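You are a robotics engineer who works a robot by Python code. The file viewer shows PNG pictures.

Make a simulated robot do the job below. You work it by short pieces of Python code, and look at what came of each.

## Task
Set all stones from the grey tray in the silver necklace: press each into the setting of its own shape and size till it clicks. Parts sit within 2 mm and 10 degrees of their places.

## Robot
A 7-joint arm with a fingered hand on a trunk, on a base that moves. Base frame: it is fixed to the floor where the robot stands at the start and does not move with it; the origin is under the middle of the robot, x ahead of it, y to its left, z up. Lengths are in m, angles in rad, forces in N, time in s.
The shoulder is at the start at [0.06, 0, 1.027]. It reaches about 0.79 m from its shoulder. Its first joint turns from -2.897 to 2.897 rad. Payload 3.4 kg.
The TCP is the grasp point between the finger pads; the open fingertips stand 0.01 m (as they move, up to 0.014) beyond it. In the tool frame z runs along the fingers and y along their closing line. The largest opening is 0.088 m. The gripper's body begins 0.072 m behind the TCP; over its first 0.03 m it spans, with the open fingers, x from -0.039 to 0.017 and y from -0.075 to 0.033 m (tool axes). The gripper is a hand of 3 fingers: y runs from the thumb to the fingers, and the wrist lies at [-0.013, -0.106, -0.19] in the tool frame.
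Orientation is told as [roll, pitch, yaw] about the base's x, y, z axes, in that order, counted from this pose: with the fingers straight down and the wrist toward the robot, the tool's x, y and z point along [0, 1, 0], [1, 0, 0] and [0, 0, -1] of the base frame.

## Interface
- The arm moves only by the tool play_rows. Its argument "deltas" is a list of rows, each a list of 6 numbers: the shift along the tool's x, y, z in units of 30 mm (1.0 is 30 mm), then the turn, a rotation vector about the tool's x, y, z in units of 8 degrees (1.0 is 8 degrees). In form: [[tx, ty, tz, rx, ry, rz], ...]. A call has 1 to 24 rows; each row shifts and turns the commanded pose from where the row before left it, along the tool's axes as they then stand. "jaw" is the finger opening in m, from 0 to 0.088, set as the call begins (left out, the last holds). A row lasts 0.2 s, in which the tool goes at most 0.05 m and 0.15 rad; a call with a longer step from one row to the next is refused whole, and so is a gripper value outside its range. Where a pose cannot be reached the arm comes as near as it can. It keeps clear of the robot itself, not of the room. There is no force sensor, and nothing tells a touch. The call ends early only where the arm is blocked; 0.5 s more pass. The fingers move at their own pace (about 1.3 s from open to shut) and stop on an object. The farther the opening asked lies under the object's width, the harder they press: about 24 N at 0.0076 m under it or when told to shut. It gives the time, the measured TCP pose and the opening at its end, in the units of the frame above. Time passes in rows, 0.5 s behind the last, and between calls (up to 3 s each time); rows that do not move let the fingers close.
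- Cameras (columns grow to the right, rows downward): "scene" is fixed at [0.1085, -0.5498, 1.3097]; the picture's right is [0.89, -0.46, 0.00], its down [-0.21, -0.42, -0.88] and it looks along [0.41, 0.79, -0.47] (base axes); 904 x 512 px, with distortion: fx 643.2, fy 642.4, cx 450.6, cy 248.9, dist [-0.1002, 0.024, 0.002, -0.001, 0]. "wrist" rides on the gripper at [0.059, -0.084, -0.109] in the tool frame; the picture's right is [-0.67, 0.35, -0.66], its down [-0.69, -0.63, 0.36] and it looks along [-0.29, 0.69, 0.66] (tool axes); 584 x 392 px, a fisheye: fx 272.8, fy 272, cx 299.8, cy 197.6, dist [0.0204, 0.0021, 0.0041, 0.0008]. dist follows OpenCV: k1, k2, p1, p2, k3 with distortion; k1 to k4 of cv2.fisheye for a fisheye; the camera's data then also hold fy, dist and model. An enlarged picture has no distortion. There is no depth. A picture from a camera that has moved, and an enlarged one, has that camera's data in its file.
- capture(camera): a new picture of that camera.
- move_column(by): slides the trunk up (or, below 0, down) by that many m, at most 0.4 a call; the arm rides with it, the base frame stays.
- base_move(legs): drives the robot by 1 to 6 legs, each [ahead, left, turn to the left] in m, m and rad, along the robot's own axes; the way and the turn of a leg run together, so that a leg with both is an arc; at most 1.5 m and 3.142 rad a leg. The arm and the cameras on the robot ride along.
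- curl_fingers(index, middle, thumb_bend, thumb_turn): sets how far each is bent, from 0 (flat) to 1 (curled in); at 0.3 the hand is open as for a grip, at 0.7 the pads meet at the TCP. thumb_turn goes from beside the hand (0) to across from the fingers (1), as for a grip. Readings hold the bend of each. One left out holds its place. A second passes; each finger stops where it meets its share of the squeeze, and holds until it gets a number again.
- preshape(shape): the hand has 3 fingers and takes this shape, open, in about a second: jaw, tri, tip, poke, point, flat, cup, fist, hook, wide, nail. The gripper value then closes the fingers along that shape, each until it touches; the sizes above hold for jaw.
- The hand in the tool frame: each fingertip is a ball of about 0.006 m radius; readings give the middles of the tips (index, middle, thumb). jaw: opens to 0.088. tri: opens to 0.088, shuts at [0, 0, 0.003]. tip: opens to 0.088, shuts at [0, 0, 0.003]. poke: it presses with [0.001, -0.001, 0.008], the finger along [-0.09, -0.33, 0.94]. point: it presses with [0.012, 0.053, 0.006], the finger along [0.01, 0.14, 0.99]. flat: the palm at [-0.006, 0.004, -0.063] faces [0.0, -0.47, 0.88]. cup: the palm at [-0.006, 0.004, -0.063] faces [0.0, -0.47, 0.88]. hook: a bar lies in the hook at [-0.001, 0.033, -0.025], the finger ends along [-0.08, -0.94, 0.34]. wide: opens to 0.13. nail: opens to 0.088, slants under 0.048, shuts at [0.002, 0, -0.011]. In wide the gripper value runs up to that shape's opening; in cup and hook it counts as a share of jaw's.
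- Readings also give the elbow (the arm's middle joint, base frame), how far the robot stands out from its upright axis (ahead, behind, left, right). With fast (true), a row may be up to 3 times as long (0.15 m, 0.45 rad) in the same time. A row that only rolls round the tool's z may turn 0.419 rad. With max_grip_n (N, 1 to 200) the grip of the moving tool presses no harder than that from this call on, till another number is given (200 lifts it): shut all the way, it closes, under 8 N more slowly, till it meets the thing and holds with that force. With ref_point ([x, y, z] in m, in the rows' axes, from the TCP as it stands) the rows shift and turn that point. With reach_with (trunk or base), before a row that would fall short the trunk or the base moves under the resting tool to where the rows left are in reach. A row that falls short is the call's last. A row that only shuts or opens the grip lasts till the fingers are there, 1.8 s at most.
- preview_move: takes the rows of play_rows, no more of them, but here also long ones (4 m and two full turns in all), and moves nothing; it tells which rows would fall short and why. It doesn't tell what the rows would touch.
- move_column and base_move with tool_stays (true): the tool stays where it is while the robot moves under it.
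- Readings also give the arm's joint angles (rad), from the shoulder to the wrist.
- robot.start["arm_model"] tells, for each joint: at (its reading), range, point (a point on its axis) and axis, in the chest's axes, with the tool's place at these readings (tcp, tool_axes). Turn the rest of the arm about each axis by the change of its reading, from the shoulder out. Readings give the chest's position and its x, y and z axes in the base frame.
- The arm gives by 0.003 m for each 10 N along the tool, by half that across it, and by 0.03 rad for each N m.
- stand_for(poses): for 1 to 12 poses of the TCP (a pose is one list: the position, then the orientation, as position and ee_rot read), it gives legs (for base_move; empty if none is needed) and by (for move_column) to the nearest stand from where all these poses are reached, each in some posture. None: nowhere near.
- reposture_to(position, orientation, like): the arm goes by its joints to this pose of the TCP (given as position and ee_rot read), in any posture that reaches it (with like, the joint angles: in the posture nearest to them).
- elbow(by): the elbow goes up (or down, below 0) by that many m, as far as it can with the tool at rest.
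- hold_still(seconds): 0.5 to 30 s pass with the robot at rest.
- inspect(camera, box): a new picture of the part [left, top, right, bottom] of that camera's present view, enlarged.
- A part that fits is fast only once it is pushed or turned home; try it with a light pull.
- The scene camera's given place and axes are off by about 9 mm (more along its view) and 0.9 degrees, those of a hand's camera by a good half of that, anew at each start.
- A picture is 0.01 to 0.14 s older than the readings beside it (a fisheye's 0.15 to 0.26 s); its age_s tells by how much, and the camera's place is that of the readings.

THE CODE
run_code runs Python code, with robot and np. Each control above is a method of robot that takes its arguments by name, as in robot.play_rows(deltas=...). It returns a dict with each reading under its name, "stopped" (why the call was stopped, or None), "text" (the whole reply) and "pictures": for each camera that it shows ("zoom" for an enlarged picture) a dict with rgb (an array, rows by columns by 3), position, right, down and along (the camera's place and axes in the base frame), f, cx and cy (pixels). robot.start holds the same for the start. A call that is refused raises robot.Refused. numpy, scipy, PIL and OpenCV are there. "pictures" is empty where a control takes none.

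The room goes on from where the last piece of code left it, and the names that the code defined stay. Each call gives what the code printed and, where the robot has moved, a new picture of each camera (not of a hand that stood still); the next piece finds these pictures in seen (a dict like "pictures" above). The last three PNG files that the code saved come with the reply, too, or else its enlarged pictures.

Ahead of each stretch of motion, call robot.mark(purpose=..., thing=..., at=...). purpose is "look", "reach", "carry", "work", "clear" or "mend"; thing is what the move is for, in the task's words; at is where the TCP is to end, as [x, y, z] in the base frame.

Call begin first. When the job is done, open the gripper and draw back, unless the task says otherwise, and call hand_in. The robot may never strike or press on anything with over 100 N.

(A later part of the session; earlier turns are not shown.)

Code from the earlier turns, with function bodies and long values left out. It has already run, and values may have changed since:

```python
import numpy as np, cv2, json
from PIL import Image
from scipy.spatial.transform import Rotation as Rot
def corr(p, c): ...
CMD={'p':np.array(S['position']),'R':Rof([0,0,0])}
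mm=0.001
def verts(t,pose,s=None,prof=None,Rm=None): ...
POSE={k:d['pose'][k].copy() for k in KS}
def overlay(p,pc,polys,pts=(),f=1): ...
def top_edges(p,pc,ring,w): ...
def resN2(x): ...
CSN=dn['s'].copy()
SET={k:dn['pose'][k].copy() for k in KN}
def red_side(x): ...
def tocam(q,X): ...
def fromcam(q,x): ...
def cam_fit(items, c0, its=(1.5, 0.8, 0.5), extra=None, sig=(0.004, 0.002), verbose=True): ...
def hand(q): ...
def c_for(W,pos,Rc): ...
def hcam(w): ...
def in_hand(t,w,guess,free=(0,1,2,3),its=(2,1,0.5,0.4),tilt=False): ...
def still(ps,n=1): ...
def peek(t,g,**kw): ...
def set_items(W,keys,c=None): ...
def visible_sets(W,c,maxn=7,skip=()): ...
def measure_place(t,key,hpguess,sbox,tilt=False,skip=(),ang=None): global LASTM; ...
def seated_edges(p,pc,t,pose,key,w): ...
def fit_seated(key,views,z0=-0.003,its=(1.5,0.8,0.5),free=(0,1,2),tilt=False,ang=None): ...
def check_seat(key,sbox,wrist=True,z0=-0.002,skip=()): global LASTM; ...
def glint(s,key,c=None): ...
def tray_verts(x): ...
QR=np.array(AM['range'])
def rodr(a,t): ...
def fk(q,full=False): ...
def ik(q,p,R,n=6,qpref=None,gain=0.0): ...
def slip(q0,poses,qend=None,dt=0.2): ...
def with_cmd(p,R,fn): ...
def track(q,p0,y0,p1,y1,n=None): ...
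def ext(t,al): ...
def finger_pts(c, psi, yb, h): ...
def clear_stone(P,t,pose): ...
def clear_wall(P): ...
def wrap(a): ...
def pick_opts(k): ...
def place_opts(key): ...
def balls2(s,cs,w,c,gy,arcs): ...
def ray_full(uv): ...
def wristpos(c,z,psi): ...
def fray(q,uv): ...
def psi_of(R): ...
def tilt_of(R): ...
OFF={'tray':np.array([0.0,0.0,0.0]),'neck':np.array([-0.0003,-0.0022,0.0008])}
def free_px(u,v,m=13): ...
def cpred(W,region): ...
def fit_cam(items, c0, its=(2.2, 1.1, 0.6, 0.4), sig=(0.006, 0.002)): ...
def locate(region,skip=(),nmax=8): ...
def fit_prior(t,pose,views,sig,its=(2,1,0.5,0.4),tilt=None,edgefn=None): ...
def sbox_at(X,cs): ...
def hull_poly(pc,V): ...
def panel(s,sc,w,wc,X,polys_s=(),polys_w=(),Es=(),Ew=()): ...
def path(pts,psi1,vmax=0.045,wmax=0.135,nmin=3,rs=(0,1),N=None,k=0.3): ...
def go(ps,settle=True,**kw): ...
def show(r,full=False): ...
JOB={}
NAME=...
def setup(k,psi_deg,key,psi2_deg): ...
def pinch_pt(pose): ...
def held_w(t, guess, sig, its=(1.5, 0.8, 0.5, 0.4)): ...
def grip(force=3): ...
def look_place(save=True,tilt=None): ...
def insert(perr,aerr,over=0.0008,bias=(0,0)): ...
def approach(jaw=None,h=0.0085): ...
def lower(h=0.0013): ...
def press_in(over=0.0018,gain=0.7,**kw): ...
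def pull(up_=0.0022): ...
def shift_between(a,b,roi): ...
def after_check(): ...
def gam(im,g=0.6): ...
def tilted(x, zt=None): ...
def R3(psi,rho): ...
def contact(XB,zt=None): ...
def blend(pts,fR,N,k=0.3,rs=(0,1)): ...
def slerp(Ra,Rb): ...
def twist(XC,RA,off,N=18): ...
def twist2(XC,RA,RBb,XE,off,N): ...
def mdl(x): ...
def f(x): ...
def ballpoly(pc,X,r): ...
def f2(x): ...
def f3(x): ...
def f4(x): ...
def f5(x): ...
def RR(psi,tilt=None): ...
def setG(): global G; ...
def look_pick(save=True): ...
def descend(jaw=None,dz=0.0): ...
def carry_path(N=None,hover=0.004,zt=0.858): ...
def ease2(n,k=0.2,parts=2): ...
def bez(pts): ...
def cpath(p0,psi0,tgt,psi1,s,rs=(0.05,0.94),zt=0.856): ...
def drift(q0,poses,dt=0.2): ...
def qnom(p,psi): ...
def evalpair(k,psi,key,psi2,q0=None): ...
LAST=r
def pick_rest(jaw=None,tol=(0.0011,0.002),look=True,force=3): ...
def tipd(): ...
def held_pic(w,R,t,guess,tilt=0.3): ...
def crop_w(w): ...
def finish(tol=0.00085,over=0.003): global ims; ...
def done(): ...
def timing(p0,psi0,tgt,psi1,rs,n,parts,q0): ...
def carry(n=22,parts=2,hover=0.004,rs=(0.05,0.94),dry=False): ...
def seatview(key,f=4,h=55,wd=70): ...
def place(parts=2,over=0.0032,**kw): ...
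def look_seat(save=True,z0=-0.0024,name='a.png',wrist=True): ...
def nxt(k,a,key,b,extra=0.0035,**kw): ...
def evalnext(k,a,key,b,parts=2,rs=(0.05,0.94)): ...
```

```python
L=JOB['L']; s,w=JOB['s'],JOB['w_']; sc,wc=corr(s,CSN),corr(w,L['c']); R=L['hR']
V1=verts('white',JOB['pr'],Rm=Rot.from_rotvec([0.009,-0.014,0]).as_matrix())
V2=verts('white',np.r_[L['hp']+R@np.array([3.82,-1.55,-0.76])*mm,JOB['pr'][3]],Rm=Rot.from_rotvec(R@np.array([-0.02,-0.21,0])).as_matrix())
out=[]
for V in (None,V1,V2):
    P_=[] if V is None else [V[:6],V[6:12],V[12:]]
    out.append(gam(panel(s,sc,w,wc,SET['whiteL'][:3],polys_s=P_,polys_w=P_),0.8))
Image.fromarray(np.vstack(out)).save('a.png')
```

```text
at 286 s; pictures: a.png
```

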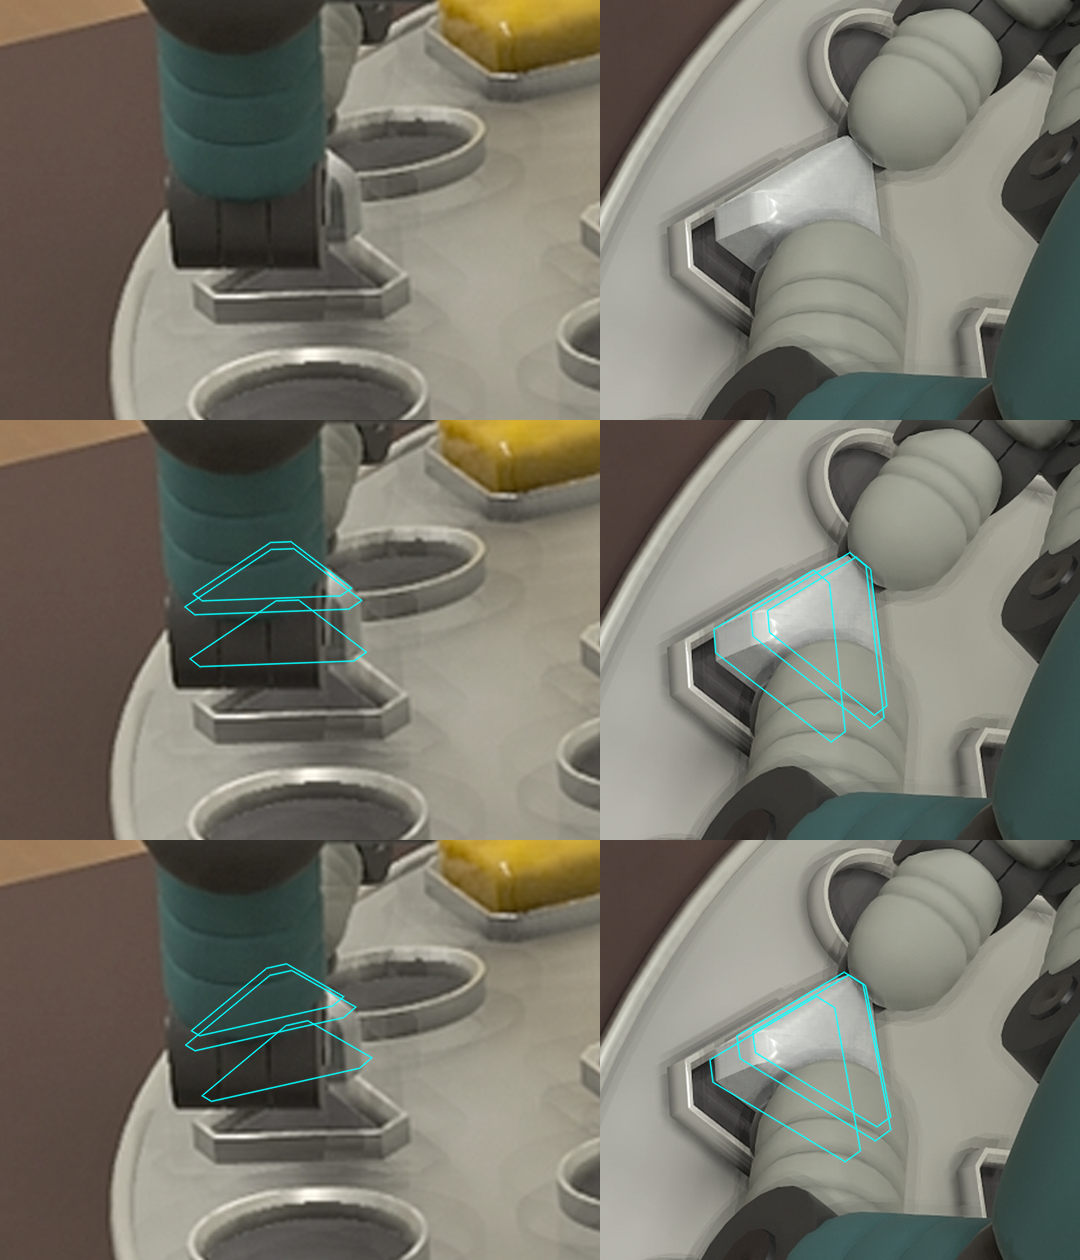

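```python
lower(); print(finish(over=0.0032))
```

```text
t 287.0 gap 0.0093 q [-0.162, 0.243, 0.621, 1.902, 0.234, 0.41, -0.555]    meas-cmd mm [-1.3 -0.8  0. ] rot [ 0.002  -0.003   0.0046]
   locate neck [('teal', 32), ('brown', 59)] cost 10 hand-CMD [-0.2 -1.3 -0.1] rot [-1.  2.  3.]
   stone-setting [ 0.46 -1.    1.7 ] ang 0.8 tilt [-0.058  0.015] held [ 4.86 -1.96 -1.  ] was [ 4.66 -1.75 -1.03] [32, 5] 2.0
False
at 287 s; pictures: scene, wrist, a.png
```

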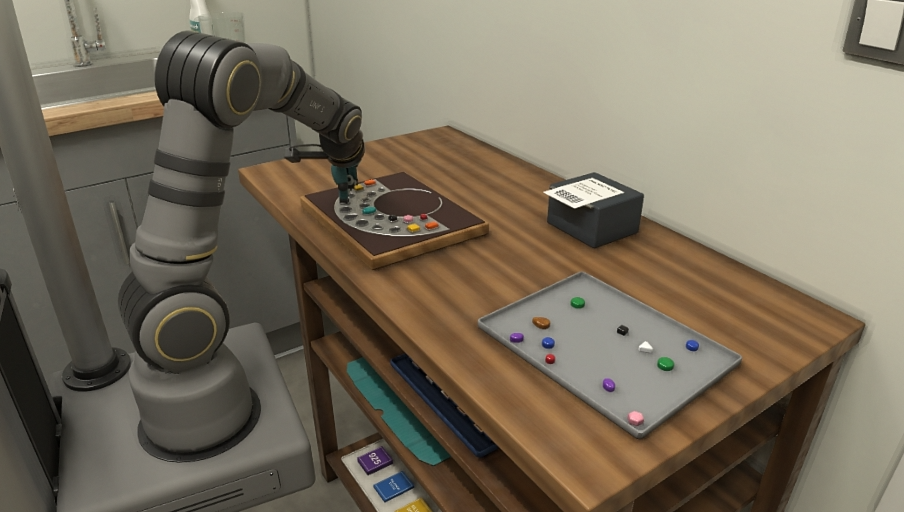

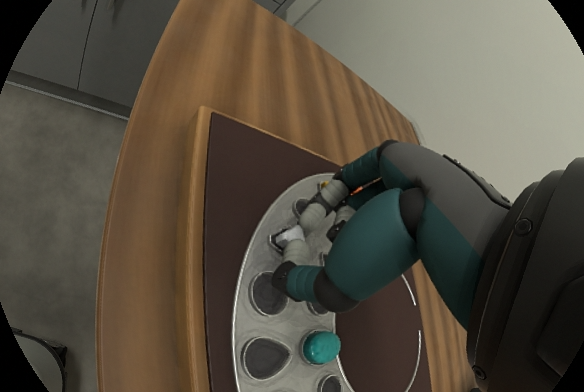

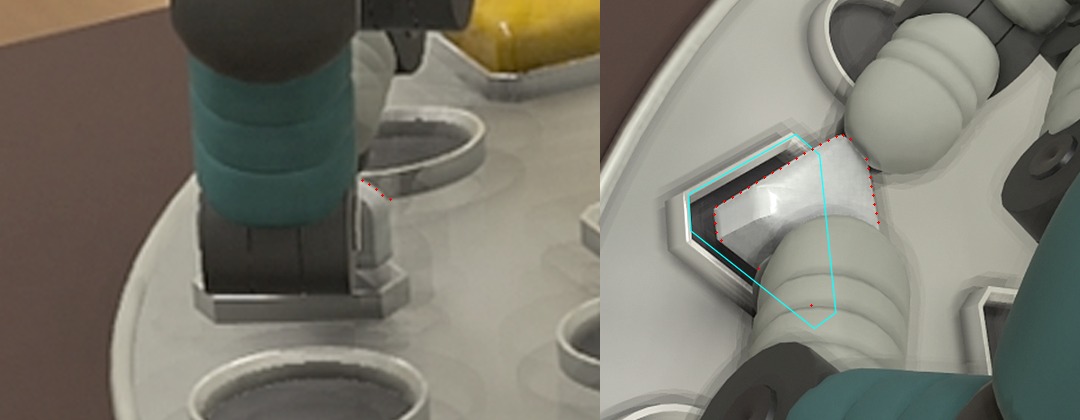

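```python
def press_in(over=0.003,gain=0.75,**kw):
    perr,aerr=JOB['perr'],JOB['aerr']; p0=CMD['p'].copy(); R0_=CMD['R']; R=RR(psi_of(R0_)-(aerr if abs(aerr)>0.02 else 0))
    OFF['neck']=JOB['L']['hp']-CMD['p']
    dl=np.array([-perr[0]*gain,-perr[1]*gain,-(perr[2]+0.0024+over)])+(R0_-R)@JOB['held'][0]
    robot.mark(purpose='work',thing=NAME[JOB['t']],at=(p0+dl).tolist()); JOB['over']=over
    f0=max(perr[2]-0.0009,0.0002)/-dl[2]
    go([(p0+dl*[1,1,f],R) for f in (f0,f0+(1-f0)*0.2,f0+(1-f0)*0.5,f0+(1-f0)*0.8,1)],**kw)
    return look_seat(False)
ims=[]; d0=tipd(); x=press_in(over=0.003,gain=0.85); ims.append(JOB['im'])
Image.fromarray(gam(np.vstack(ims),0.8)).save('a.png')
```

```text
t 289.1 gap 0.0108 q [-0.178, 0.257, 0.611, 1.902, 0.216, 0.396, -0.543]    meas-cmd mm [-0.1  0.7  1.8] rot [-0.001  -0.001   0.0036]
   locate neck [('teal', 32), ('brown', 59)] cost 10 hand-CMD [ 0.5 -1.1  1.7] rot [-0. -0.  3.]
   seat [ 0.12 -0.19 -2.19] ang 0.5 tilt [-0.019  0.017] [3, 16] 1.2 z only [(np.float64(-2.4), 3), (np.float64(-2.08), 13)] hand over rim [ 6.  -0.4 -4.6]
at 289 s; pictures: scene, wrist, a.png
```

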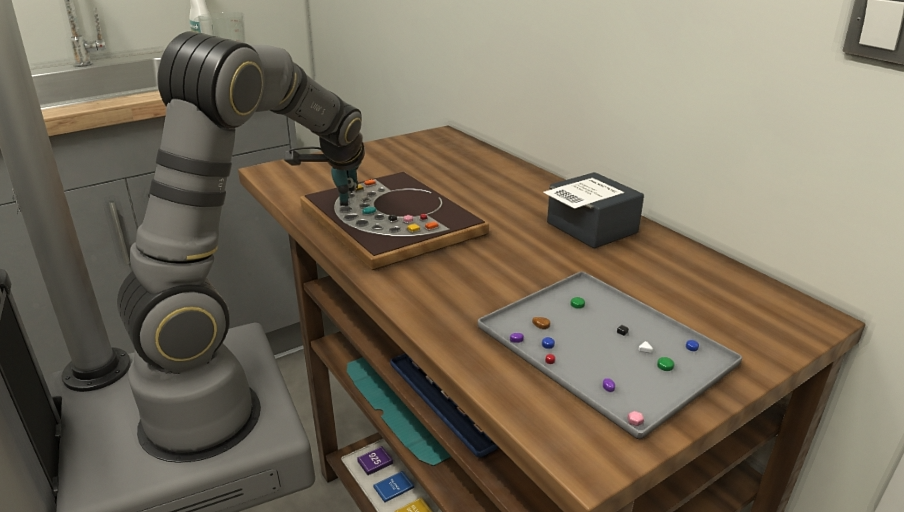

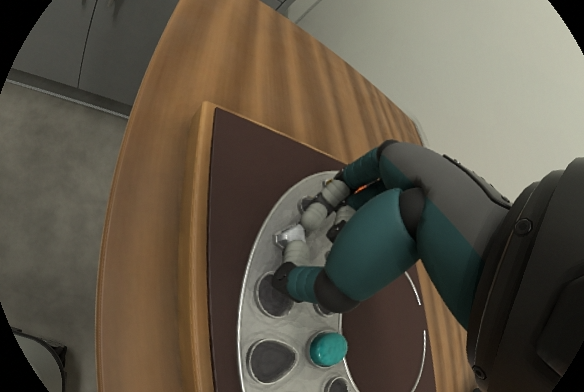

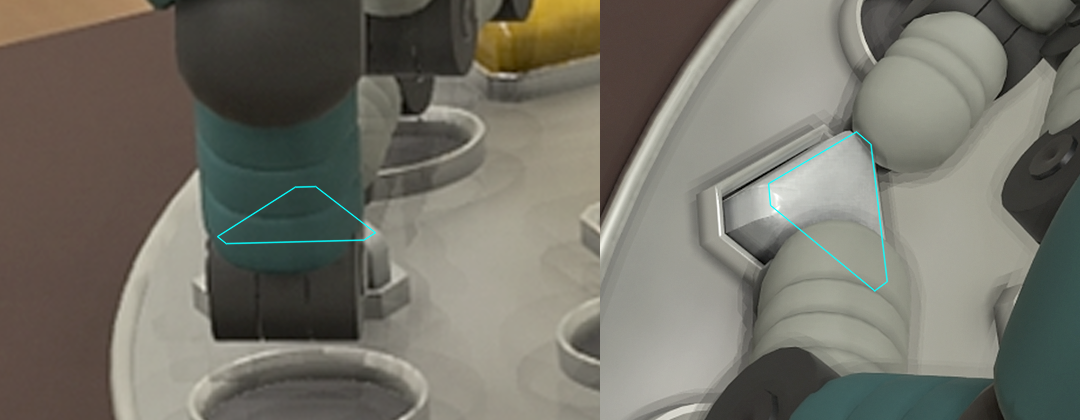

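```python
x=pull(0.003); ims.append(JOB['im']); print('   tips',d0,'->',tipd())
Image.fromarray(gam(np.vstack(ims),0.8)).save('a.png')
```

```text
t 291.0 gap 0.0027 q [-0.178, 0.248, 0.611, 1.897, 0.216, 0.414, -0.538]    meas-cmd mm [-2.4  0.2 -0.1] rot [ 0.001  -0.      0.0036]
   locate neck [('teal', 33), ('brown', 58)] cost 9 hand-CMD [-0.3 -1.6  0.1] rot [-1.  2.  2.]
   seat [ 0.  -0.  -2.4] ang 0.0 tilt [0. 0.] [2, 3] 0.0 z only [(np.float64(-2.4), 2), (np.float64(-2.4), 3)] hand over rim [ 5.3 -0.9 -0.2]
   tips 22.9 -> 12.1
at 291 s; pictures: scene, wrist, a.png
```

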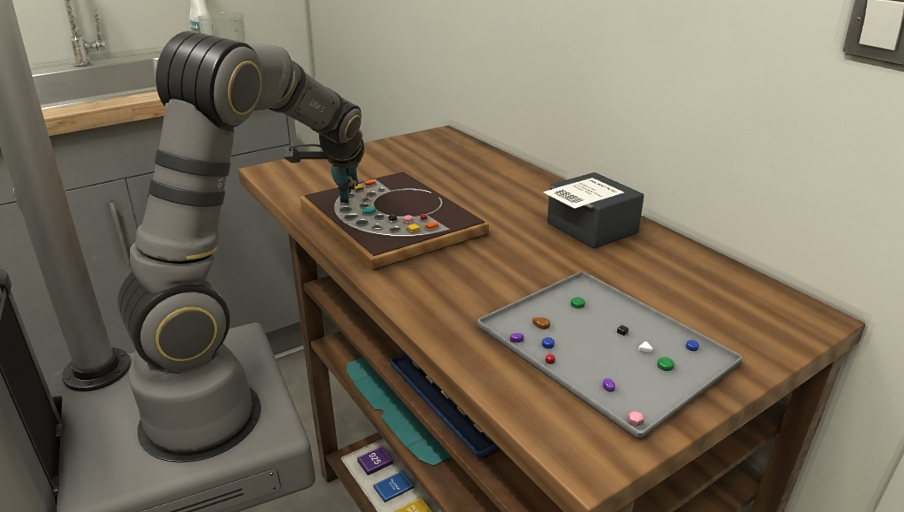

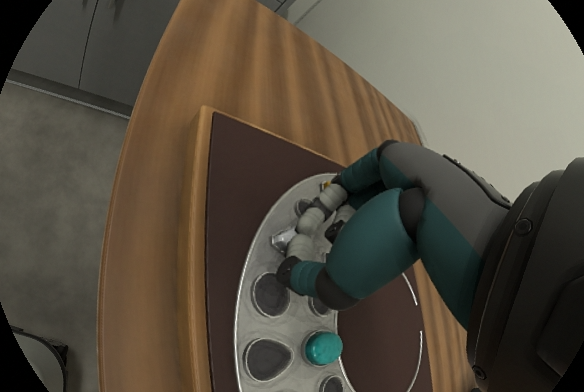

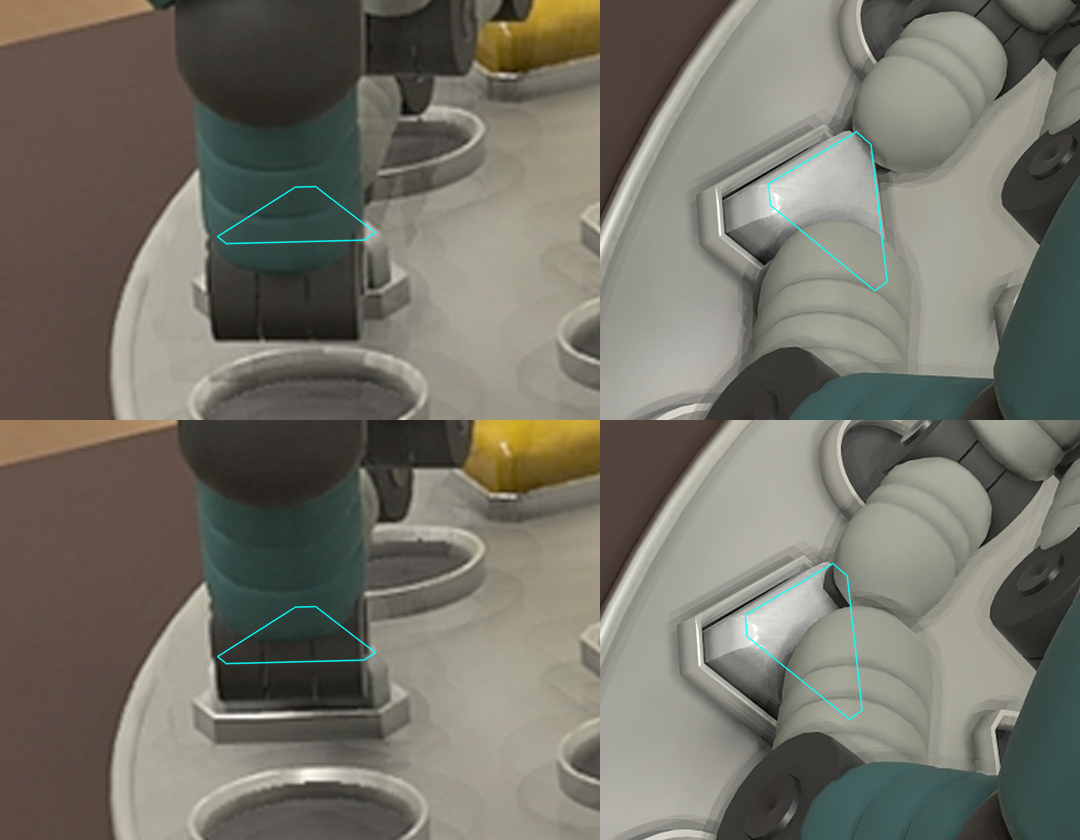

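```python
OFF['tray']=np.array([0.0,-0.6,-2.0])*mm
if nxt('whiteB',48,'whiteR',67.5): carry(dry=True)
```

```text
whiteB -> whiteR psi [48.1 67.5] w 15.1 wall 44.6 tray nbrs []
   rows 21 max dq 0.17 margin 0.6 every row is in reach

t 295.6 gap 0.0188 q [0.654, 1.007, 0.258, 0.719, 0.459, 1.309, -1.461]    meas-cmd mm [-0.7  0.5 -2.4] rot [ 0.002   0.     -0.0003]
   locate tray [('blackA', 52), ('purpleB', 60), ('greenA', 54), ('blueA', 60), ('redA', 60), ('brown', 56), ('purpleA', 60)] cost 17 hand-CMD [ 0.7 -1.4 -2. ] rot [ 0. -1. -1.]
   stone-map [-0.84 -0.2   0.11] 0.1 [36, 23] 4.6
   to go [-1.55  0.61 -8.42] dpsi 0.2
   after whiteL z -2.4 1 0.0
t 297.6 gap 0.0188 q [0.661, 0.993, 0.262, 0.771, 0.463, 1.278, -1.48]    meas-cmd mm [ 0.6  0.4 -0.5] rot [ 0.002   0.     -0.0003]
   locate tray [('blackA', 53), ('purpleB', 60), ('greenA', 54), ('blueA', 60), ('redA', 56), ('brown', 57), ('purpleA', 54)] cost 16 hand-CMD [ 0.2 -1.  -1.7] rot [ 0. -1. -1.]
   stone-map [-0.02  0.08  0.13] 0.1 [39, 22] 4.3
   to go [ 1.32 -0.14 -0.29] dpsi 0.1
   in tool axes [-1.08  0.78  0.31]
t 298.7 gap 0.0108 q [0.661, 0.993, 0.262, 0.771, 0.463, 1.278, -1.48]    meas-cmd mm [ 0.6  0.4 -0.6] rot [ 0.002   0.     -0.0003]
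   before [ 3.02 -1.58 -0.54] 0.1 gripped [ 3.19 -1.44 -0.58] 5.8 36 3.2
   tips 23.9
   model down 0.001 end [-0.053  0.091 -0.057] dq 0.07 margin 0.44 qend [ 0.32  0.02  0.75  2.12  0.76  0.58 -1.23]
at 299 s; pictures: scene, wrist, b.png, a.png
```

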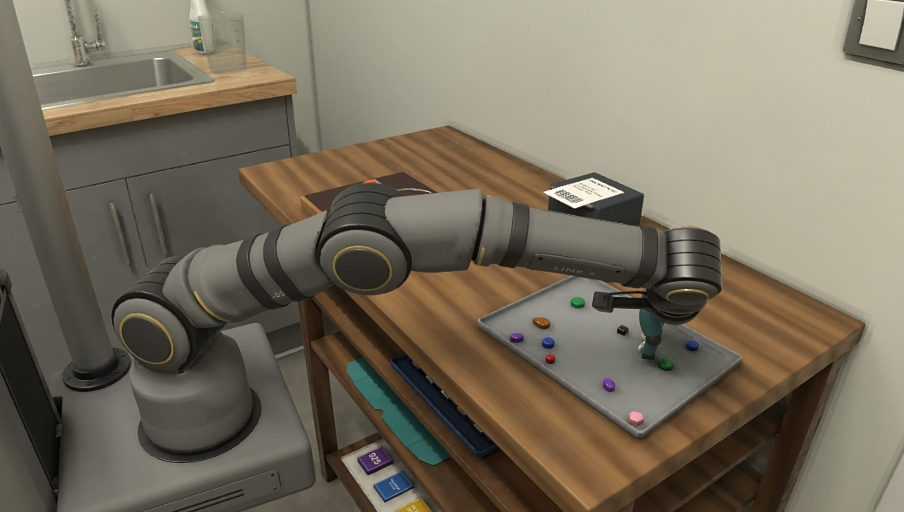

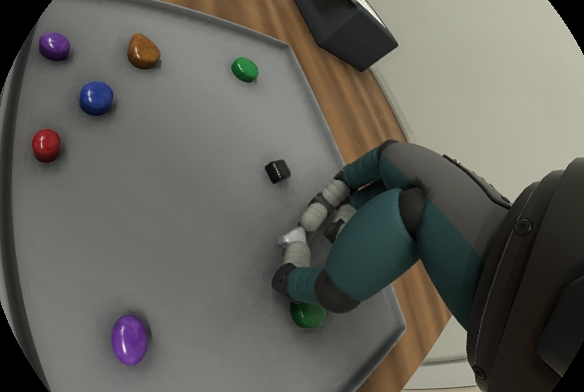

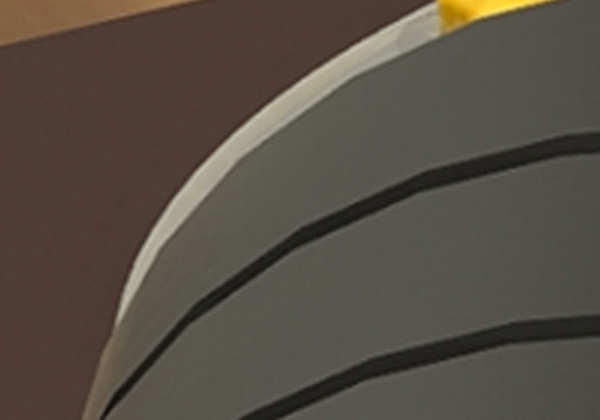

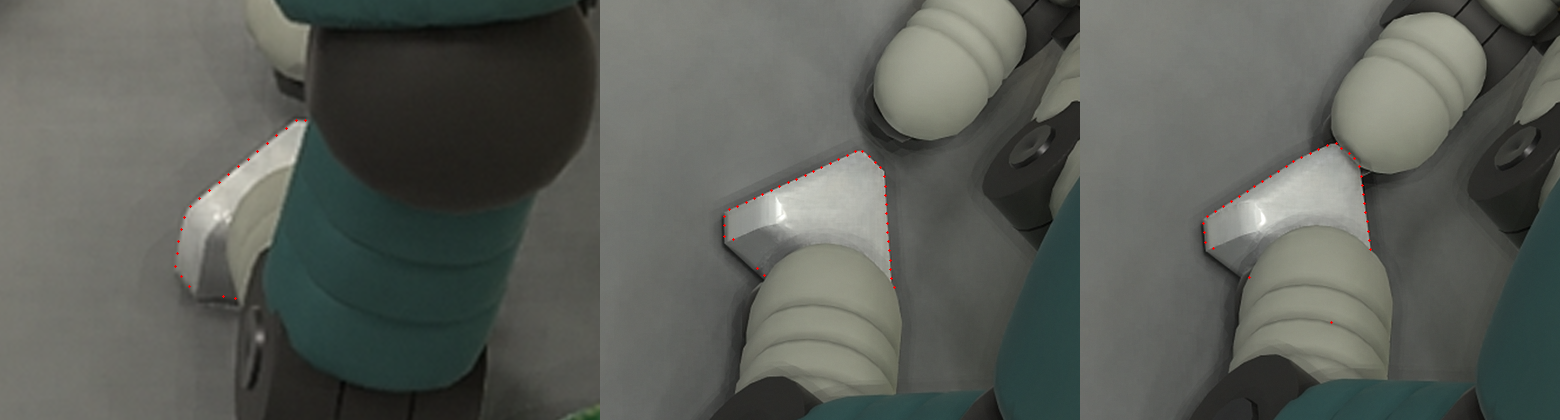

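```python
OFF['neck']=np.array([-0.6,-0.9,-0.3])*mm
carry(); look_place(True,tilt=0.1); im1=JOB['im']
if np.linalg.norm(JOB['perr'][:2])<0.003 and abs(JOB['aerr'])<0.1 and 0.002<JOB['perr'][2]<0.007: lower(0.0015)
Image.fromarray(gam(np.vstack([im1,JOB['im']]),0.8)).save('a.png')
```

```text
model down 0.001 end [-0.053  0.09  -0.057] dq 0.07 margin 0.44 qend [ 0.33  0.02  0.75  2.12  0.76  0.58 -1.23]
t 303.5 gap 0.0106 q [0.623, 0.311, 0.428, 1.721, 0.611, 0.96, -1.496]    meas-cmd mm [-0.2  1.2 -1.8] rot [ 0.008   0.003  -0.0002]
t 308.4 gap 0.0106 q [0.3, 0.016, 0.714, 2.122, 0.766, 0.59, -1.239]    meas-cmd mm [-0.9  0.   0.5] rot [ 0.     -0.003  -0.0007]
   held [ 3.28 -1.56 -0.78] [-0.03 -0.   -0.  ]
   held [ 2.84 -1.51 -0.41] [ 0.09 -0.24 -0.01]
   held [ 3.16 -1.56 -0.36] [ 0.03 -0.2  -0.01]
   locate neck [('greenR', 60), ('teal', 32), ('brown', 60), ('orangeR', 32), ('blueL', 58), ('greenL', 60), ('blackL', 58), ('pinkL', 52)] cost 31 hand-CMD [-0.3 -1.7  0.3] rot [3. 1. 1.]
   stone-setting [-0.45 -0.54  5.29] ang 0.7 tilt [ 0.039 -0.021] held [ 3.96 -1.56 -0.64] was [ 3.19 -1.44 -0.58] [33, 2] 1.5
t 310.3 gap 0.0105 q [0.297, 0.03, 0.716, 2.126, 0.766, 0.574, -1.246]    meas-cmd mm [-0.5  0.5 -1.6] rot [ 0.     -0.003  -0.0007]
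   locate neck [('greenR', 60), ('teal', 32), ('brown', 60), ('orangeR', 32), ('blueL', 58), ('greenL', 60), ('blackL', 57), ('pinkL', 51)] cost 32 hand-CMD [-0.1 -1.3 -0.6] rot [4. 1. 1.]
   stone-setting [0.07 0.29 0.66] ang 0.6 tilt [ 0.03  -0.018] held [ 4.04 -1.64 -0.75] was [ 3.96 -1.56 -0.64] [31, 1] 0.5
at 310 s; pictures: scene, wrist, b.png, a.png
```

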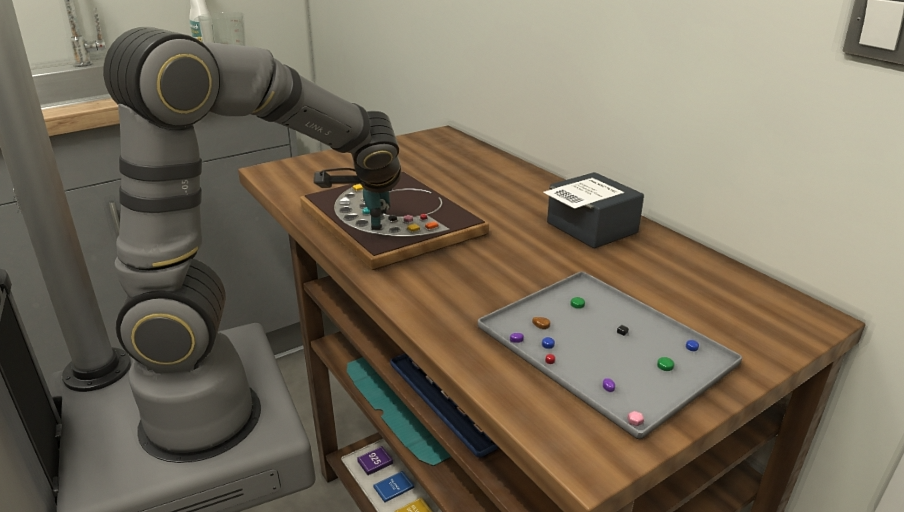

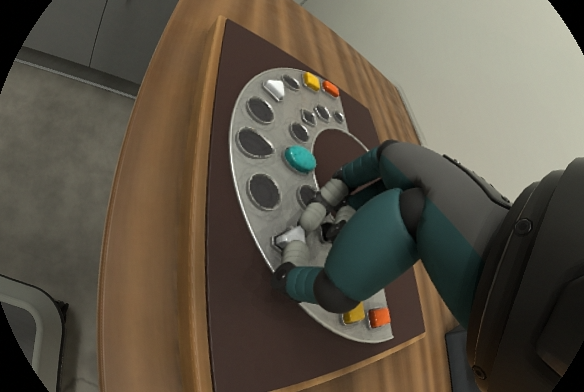

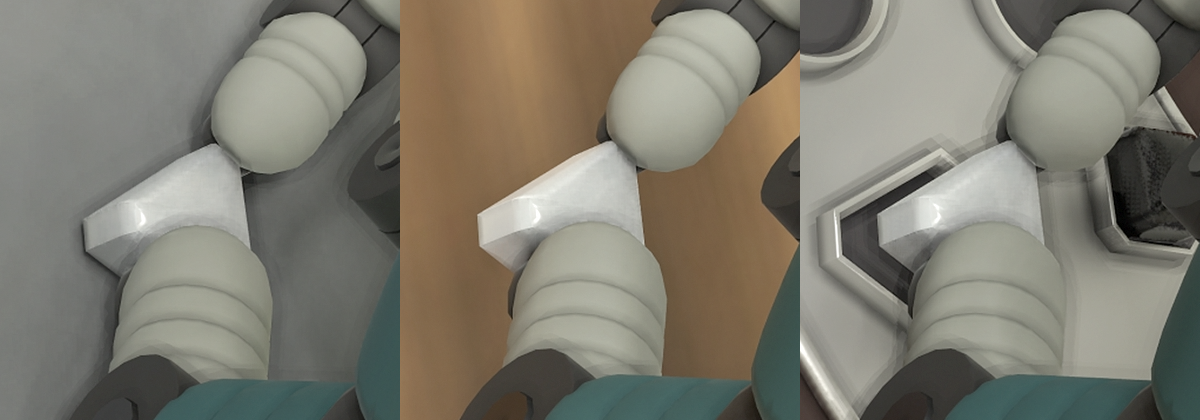

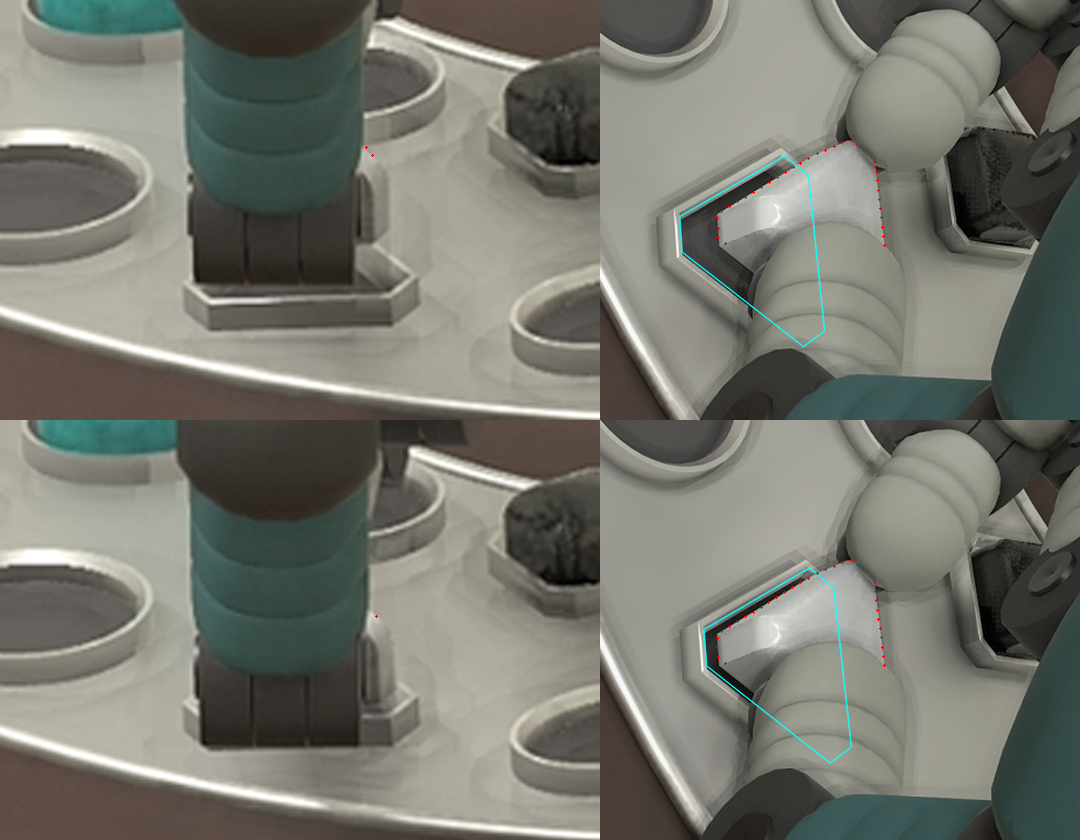

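```python
ims=[]; d0=tipd(); x=press_in(over=0.0035,gain=0.7); ims.append(JOB['im'])
if (JOB['L']['hp']-SET['whiteR'][:3])[2]<-0.0033:
    x=pull(0.0026); ims.append(JOB['im']); print('   tips',d0,'->',tipd())
Image.fromarray(gam(np.vstack(ims),0.8)).save('a.png')
```

```text
t 312.2 gap 0.0113 q [0.293, 0.04, 0.717, 2.133, 0.773, 0.555, -1.257]    meas-cmd mm [0.4 1.3 1.3] rot [-0.002  -0.005  -0.0007]
   locate neck [('greenR', 60), ('teal', 32), ('brown', 60), ('orangeR', 32), ('blueL', 58), ('greenL', 59), ('blackL', 57), ('pinkL', 53)] cost 34 hand-CMD [-0.1 -0.9  2. ] rot [ 4. -1. -0.]
   seat [ 0.09 -0.15 -2.13] ang 0.7 tilt [-0.034  0.007] [3, 15] 0.7 z only [(np.float64(-2.4), 3), (np.float64(-2.17), 15)] hand over rim [ 4.4  0.2 -4. ]
t 314.0 gap 0.0046 q [0.293, 0.03, 0.714, 2.126, 0.766, 0.572, -1.246]    meas-cmd mm [-0.2  0.5  0.4] rot [ 0.001  -0.002   0.0013]
   locate neck [('greenR', 60), ('teal', 32), ('brown', 60), ('orangeR', 32), ('blueL', 58), ('greenL', 60), ('blackL', 57), ('pinkL', 53)] cost 33 hand-CMD [-0.2 -1.2 -0. ] rot [3. 1. 1.]
   seat [-0.13  0.14 -3.42] ang 0.9 tilt [-0.042 -0.026] [2, 4] 0.8 z only [(np.float64(-2.4), 3), (np.float64(-4.34), 6)] hand over rim [ 4.3 -0.1  0.1]
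   tips 23.9 -> 16.8
at 314 s; pictures: scene, wrist, a.png
```

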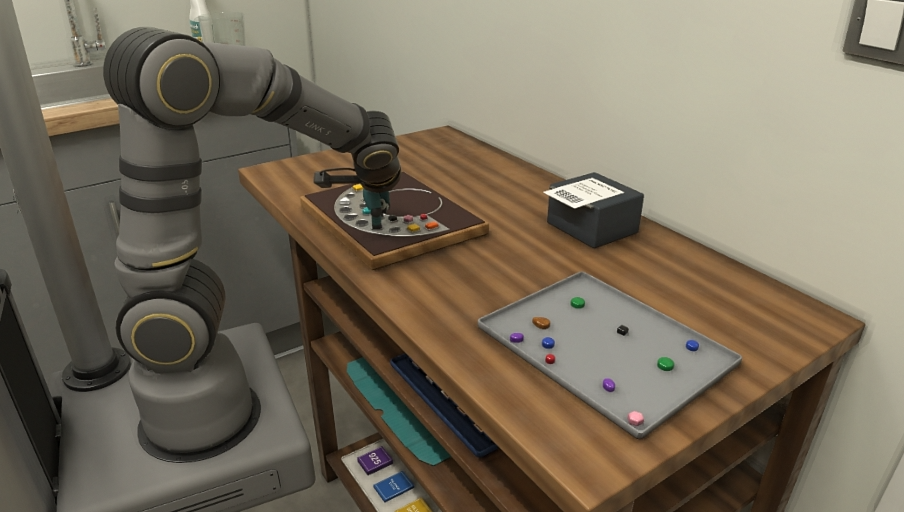

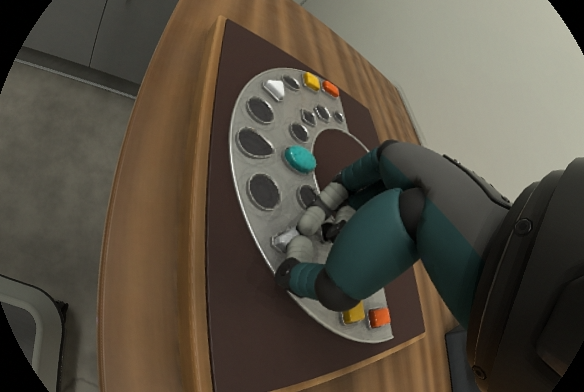

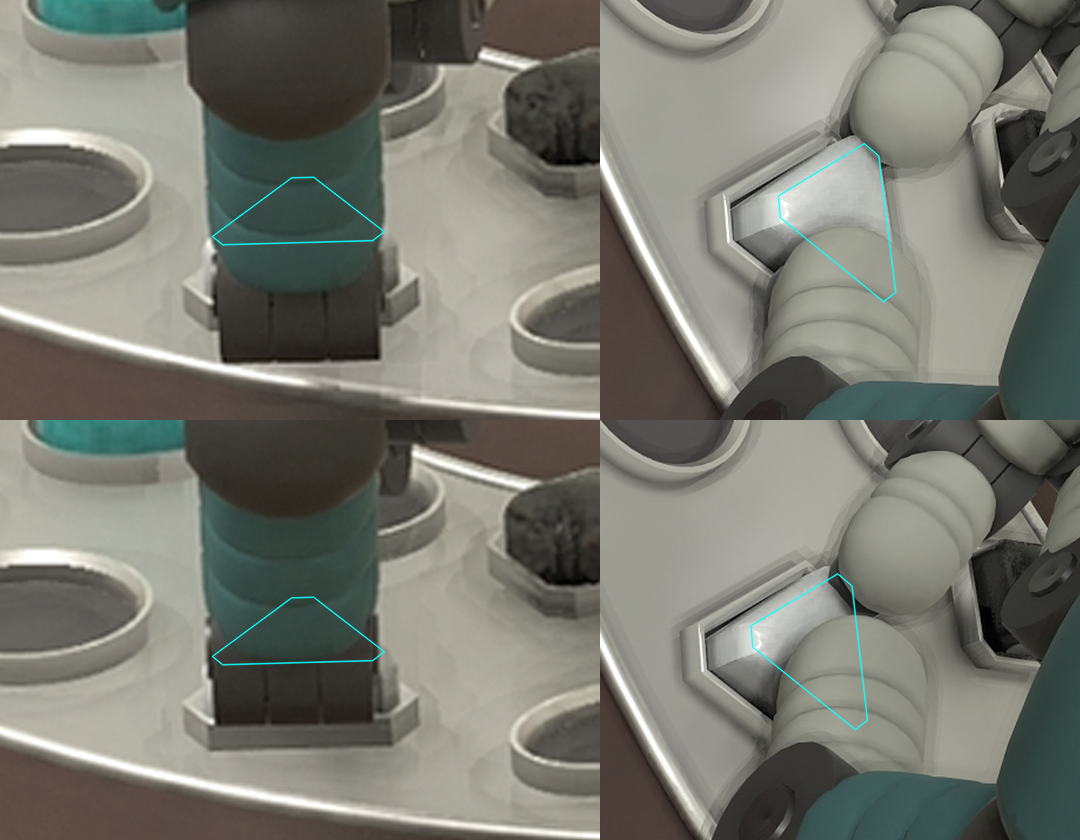

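```python
GX=4.0; OFF['tray']=np.array([0.0,-0.8,-1.6])*mm
if nxt('purpleB',-12,'purpleL',97.5): carry(dry=True)
Image.fromarray(np.vstack([seatview('whiteL'),seatview('whiteR')])).save('b.png')
```

```text
purpleB -> purpleL psi [-11.7  97.5] w 12.9 wall 2.4 tray nbrs []
   rows 17 max dq 0.11 margin 0.37 every row is in reach

t 318.3 gap 0.0161 q [0.796, 0.342, 0.218, 1.792, 0.452, 0.429, -0.768]    meas-cmd mm [ 0.8 -0.  -1.8] rot [0.006 0.004 0.006]
   locate tray [('redA', 54), ('greenB', 58), ('blueA', 51), ('blackA', 58), ('brown', 55), ('blueB', 60), ('greenA', 58)] cost 15 hand-CMD [-1.2  0.1 -3. ] rot [5. 1. 4.]
   stone-map [-0.01  0.07 -0.02] 0.1 [41, 46] 0.9
   to go [ 1.21 -0.83 -7.11] dpsi -0.1
   after whiteR z -2.04 34 1.2
t 319.8 gap 0.0161 q [0.799, 0.354, 0.223, 1.796, 0.459, 0.414, -0.78]    meas-cmd mm [ 0.9  1.2 -0.8] rot [0.006 0.004 0.006]
   locate tray [('redA', 54), ('greenB', 57), ('blueA', 50), ('blackA', 60), ('blueB', 60), ('brown', 60)] cost 13 hand-CMD [-2.   0.7 -1.9] rot [3. 1. 4.]
   stone-map [-0.    0.06  0.02] 0.1 [44, 44] 1.3
   to go [ 0.77 -0.62 -1.09] dpsi -0.1
   in tool axes [-0.46  0.84  1.11]
   small correction
t 320.9 gap 0.0161 q [0.798, 0.361, 0.223, 1.792, 0.457, 0.414, -0.78]    meas-cmd mm [ 0.5 -0.4 -0.9] rot [0.006 0.004 0.006]
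   locate tray [('redA', 53), ('greenB', 57), ('blueA', 54), ('blackA', 60), ('blueB', 60), ('brown', 59)] cost 13 hand-CMD [-1.5  0.6 -1.9] rot [3. 2. 4.]
   stone-map [-0.    0.05  0.02] -0.1 [43, 41] 1.6
   to go [-0.31  0.04 -0.14] dpsi -0.4
   in tool axes [-0.02 -0.31  0.13]
t 322.2 gap 0.0076 q [0.798, 0.361, 0.223, 1.792, 0.457, 0.414, -0.78]    meas-cmd mm [ 0.5 -0.4 -0.8] rot [0.006 0.004 0.006]
   before [ 3.98 -1.1  -0.67] -0.4 gripped [ 5.31 -0.51 -0.65] -0.8 32 1.2
   tips 19.6
   model down 0.006 end [-0.036  0.092 -0.044] dq 0.08 margin 0.46 qend [-0.11  0.61  0.75  1.48  0.23  0.83 -1.15]
whiteL -2.09 34 0.6
whiteR -2.04 34 1.2
at 322 s; pictures: scene, wrist, a.png, b.png
```

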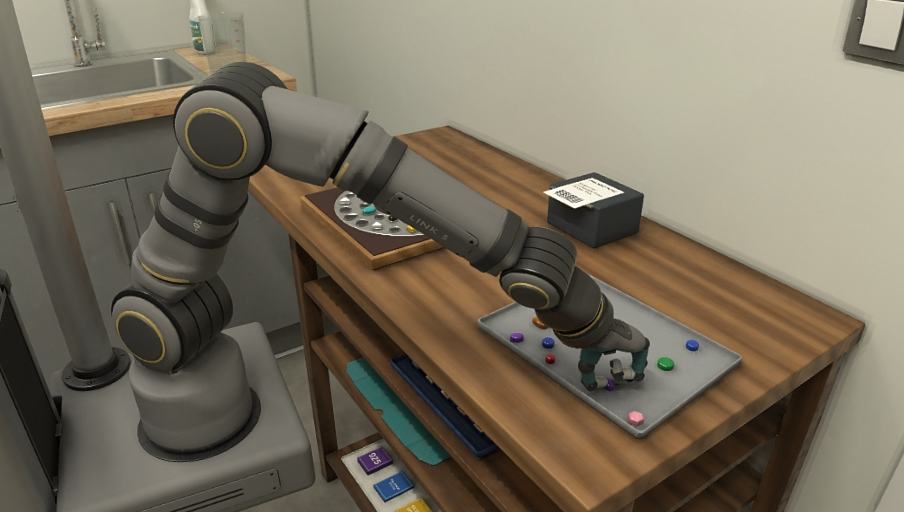

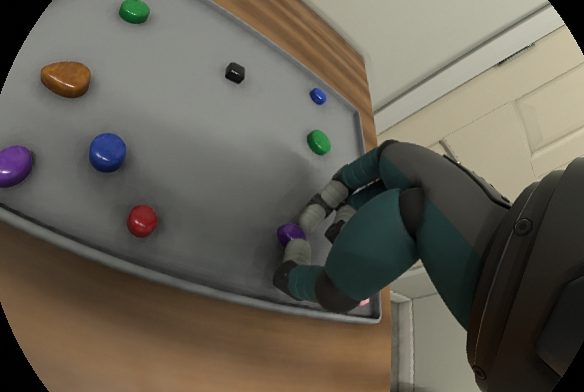

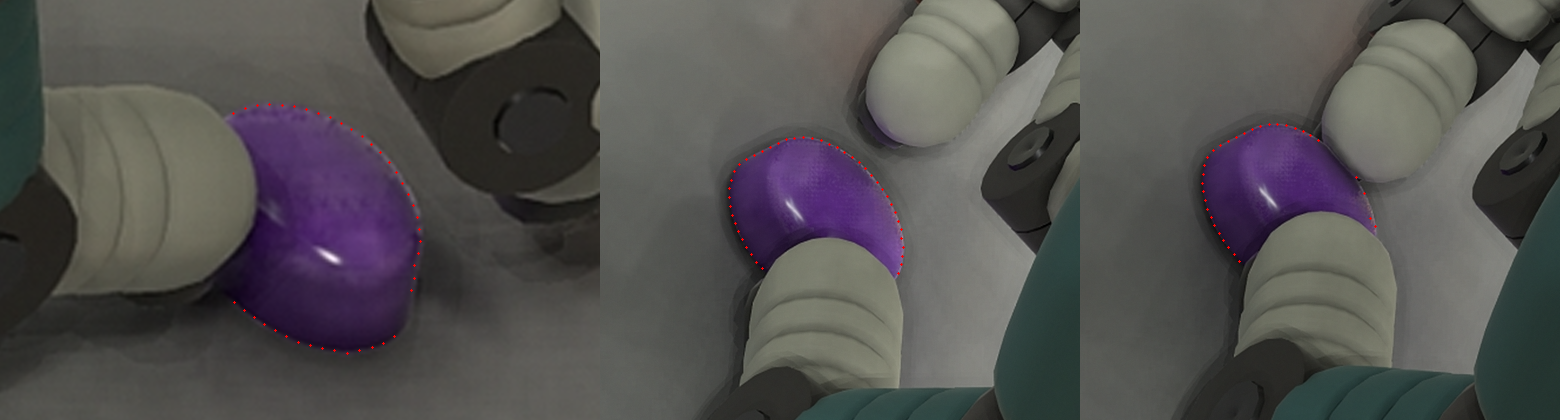

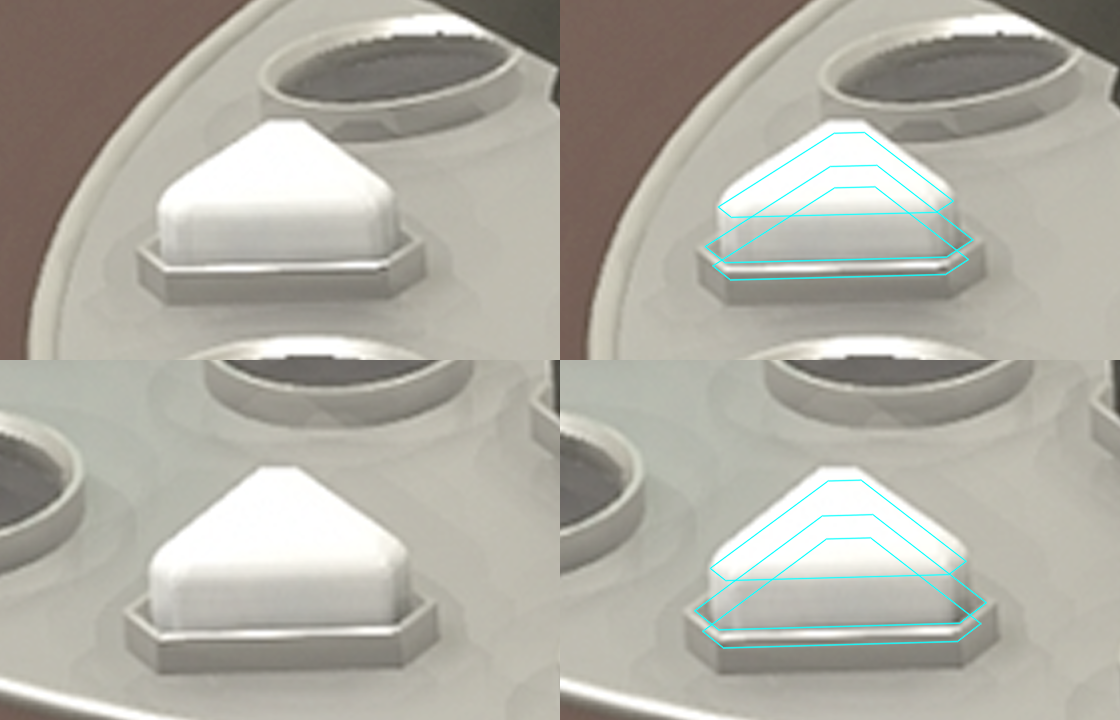

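```python
h,im,n,cost=held_w('purple',JOB['held'],[0.0015,0.0015,0.0002,0.1]); print((h[0]*1000).round(2),(JOB['held'][0]*1000).round(2))
if abs(h[0][0]-JOB['held'][0][0])<0.0004:
    OFF['neck']=np.array([0.0,-0.4,0.0])*mm
    print(place())
else: Image.fromarray(im).save('a.png')
```

```text
[ 5.31 -0.51 -0.64] [ 5.31 -0.51 -0.65]
   model down 0.006 end [-0.036  0.092 -0.044] dq 0.08 margin 0.46 qend [-0.11  0.61  0.75  1.48  0.23  0.83 -1.16]
t 327.0 gap 0.0066 q [0.513, 0.0, 0.585, 2.065, 0.763, 0.759, -1.347]    meas-cmd mm [-1.5  0.1 -0.2] rot [ 0.001   0.003  -0.0004]
t 332.4 gap 0.0065 q [-0.101, 0.607, 0.75, 1.484, 0.236, 0.826, -1.168]    meas-cmd mm [ 0.3 -1.3  0.1] rot [-0.001  -0.003   0.0024]
   held [ 5.33 -0.49 -0.59] [0.   0.01 0.  ]
   held [ 5.57 -0.67 -0.49] [-0.05 -0.01 -0.  ]
   held [ 6.11 -0.45 -0.29] [-0.01  0.01  0.  ]
   locate neck [('blueL', 60), ('greenL', 57), ('brown', 53)] cost 30 hand-CMD [ 2.3 -0.6 -0.4] rot [ 8. -7. -1.]
   stone-setting [ 1.29 -1.01  4.69] ang -1.9 tilt [0.026 0.01 ] held [ 6.46 -1.11 -1.13] was [ 5.31 -0.51 -0.65] [41, 35] 5.7
t 334.2 gap 0.0065 q [-0.103, 0.627, 0.756, 1.471, 0.229, 0.843, -1.192]    meas-cmd mm [-0.6  0.   0.3] rot [-0.001 -0.002  0.003]
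   locate neck [('blueL', 60), ('greenL', 60), ('brown', 52)] cost 29 hand-CMD [ 1.6 -0.3 -0.1] rot [ 9. -5.  1.]
   stone-setting [-0.67  0.45  1.51] ang -0.5 tilt [0.046 0.001] held [ 6.37 -1.02 -1.1 ] was [ 6.46 -1.11 -1.13] [41, 35] 4.0
t 336.1 gap 0.0075 q [-0.101, 0.632, 0.754, 1.478, 0.227, 0.831, -1.199]    meas-cmd mm [-0.3 -0.7  2.1] rot [-0.002 -0.002  0.001]
   locate neck [('blueL', 60), ('greenL', 57), ('brown', 56)] cost 31 hand-CMD [ 1.8 -0.7  2.4] rot [ 9. -5.  0.]
   seat [ 0.2  -0.46 -2.07] ang -0.2 tilt [0.08  0.004] [19, 25] 3.9 z only [(np.float64(-2.21), 18), (np.float64(-2.95), 24)] hand over rim [ 6.2  1.9 -4.1]
t 338.0 gap 0.0009 q [-0.103, 0.627, 0.756, 1.471, 0.229, 0.841, -1.194]    meas-cmd mm [-2.2 -0.3  2.1] rot [-0.001 -0.002  0.003]
   locate neck [('blueL', 59), ('greenL', 57), ('brown', 54)] cost 28 hand-CMD [ 1.3 -0.6  1. ] rot [ 7. -5.  1.]
   seat [ 0.11 -0.32 -2.29] ang 0.9 tilt [0.07  0.022] [16, 11] 1.8 z only [(np.float64(-2.39), 16), (np.float64(-3.15), 11)] hand over rim [5.6 2.  0.1]
   tips 19.1 -> 10.8
True
at 338 s; pictures: scene, wrist, b.png, a.png
```

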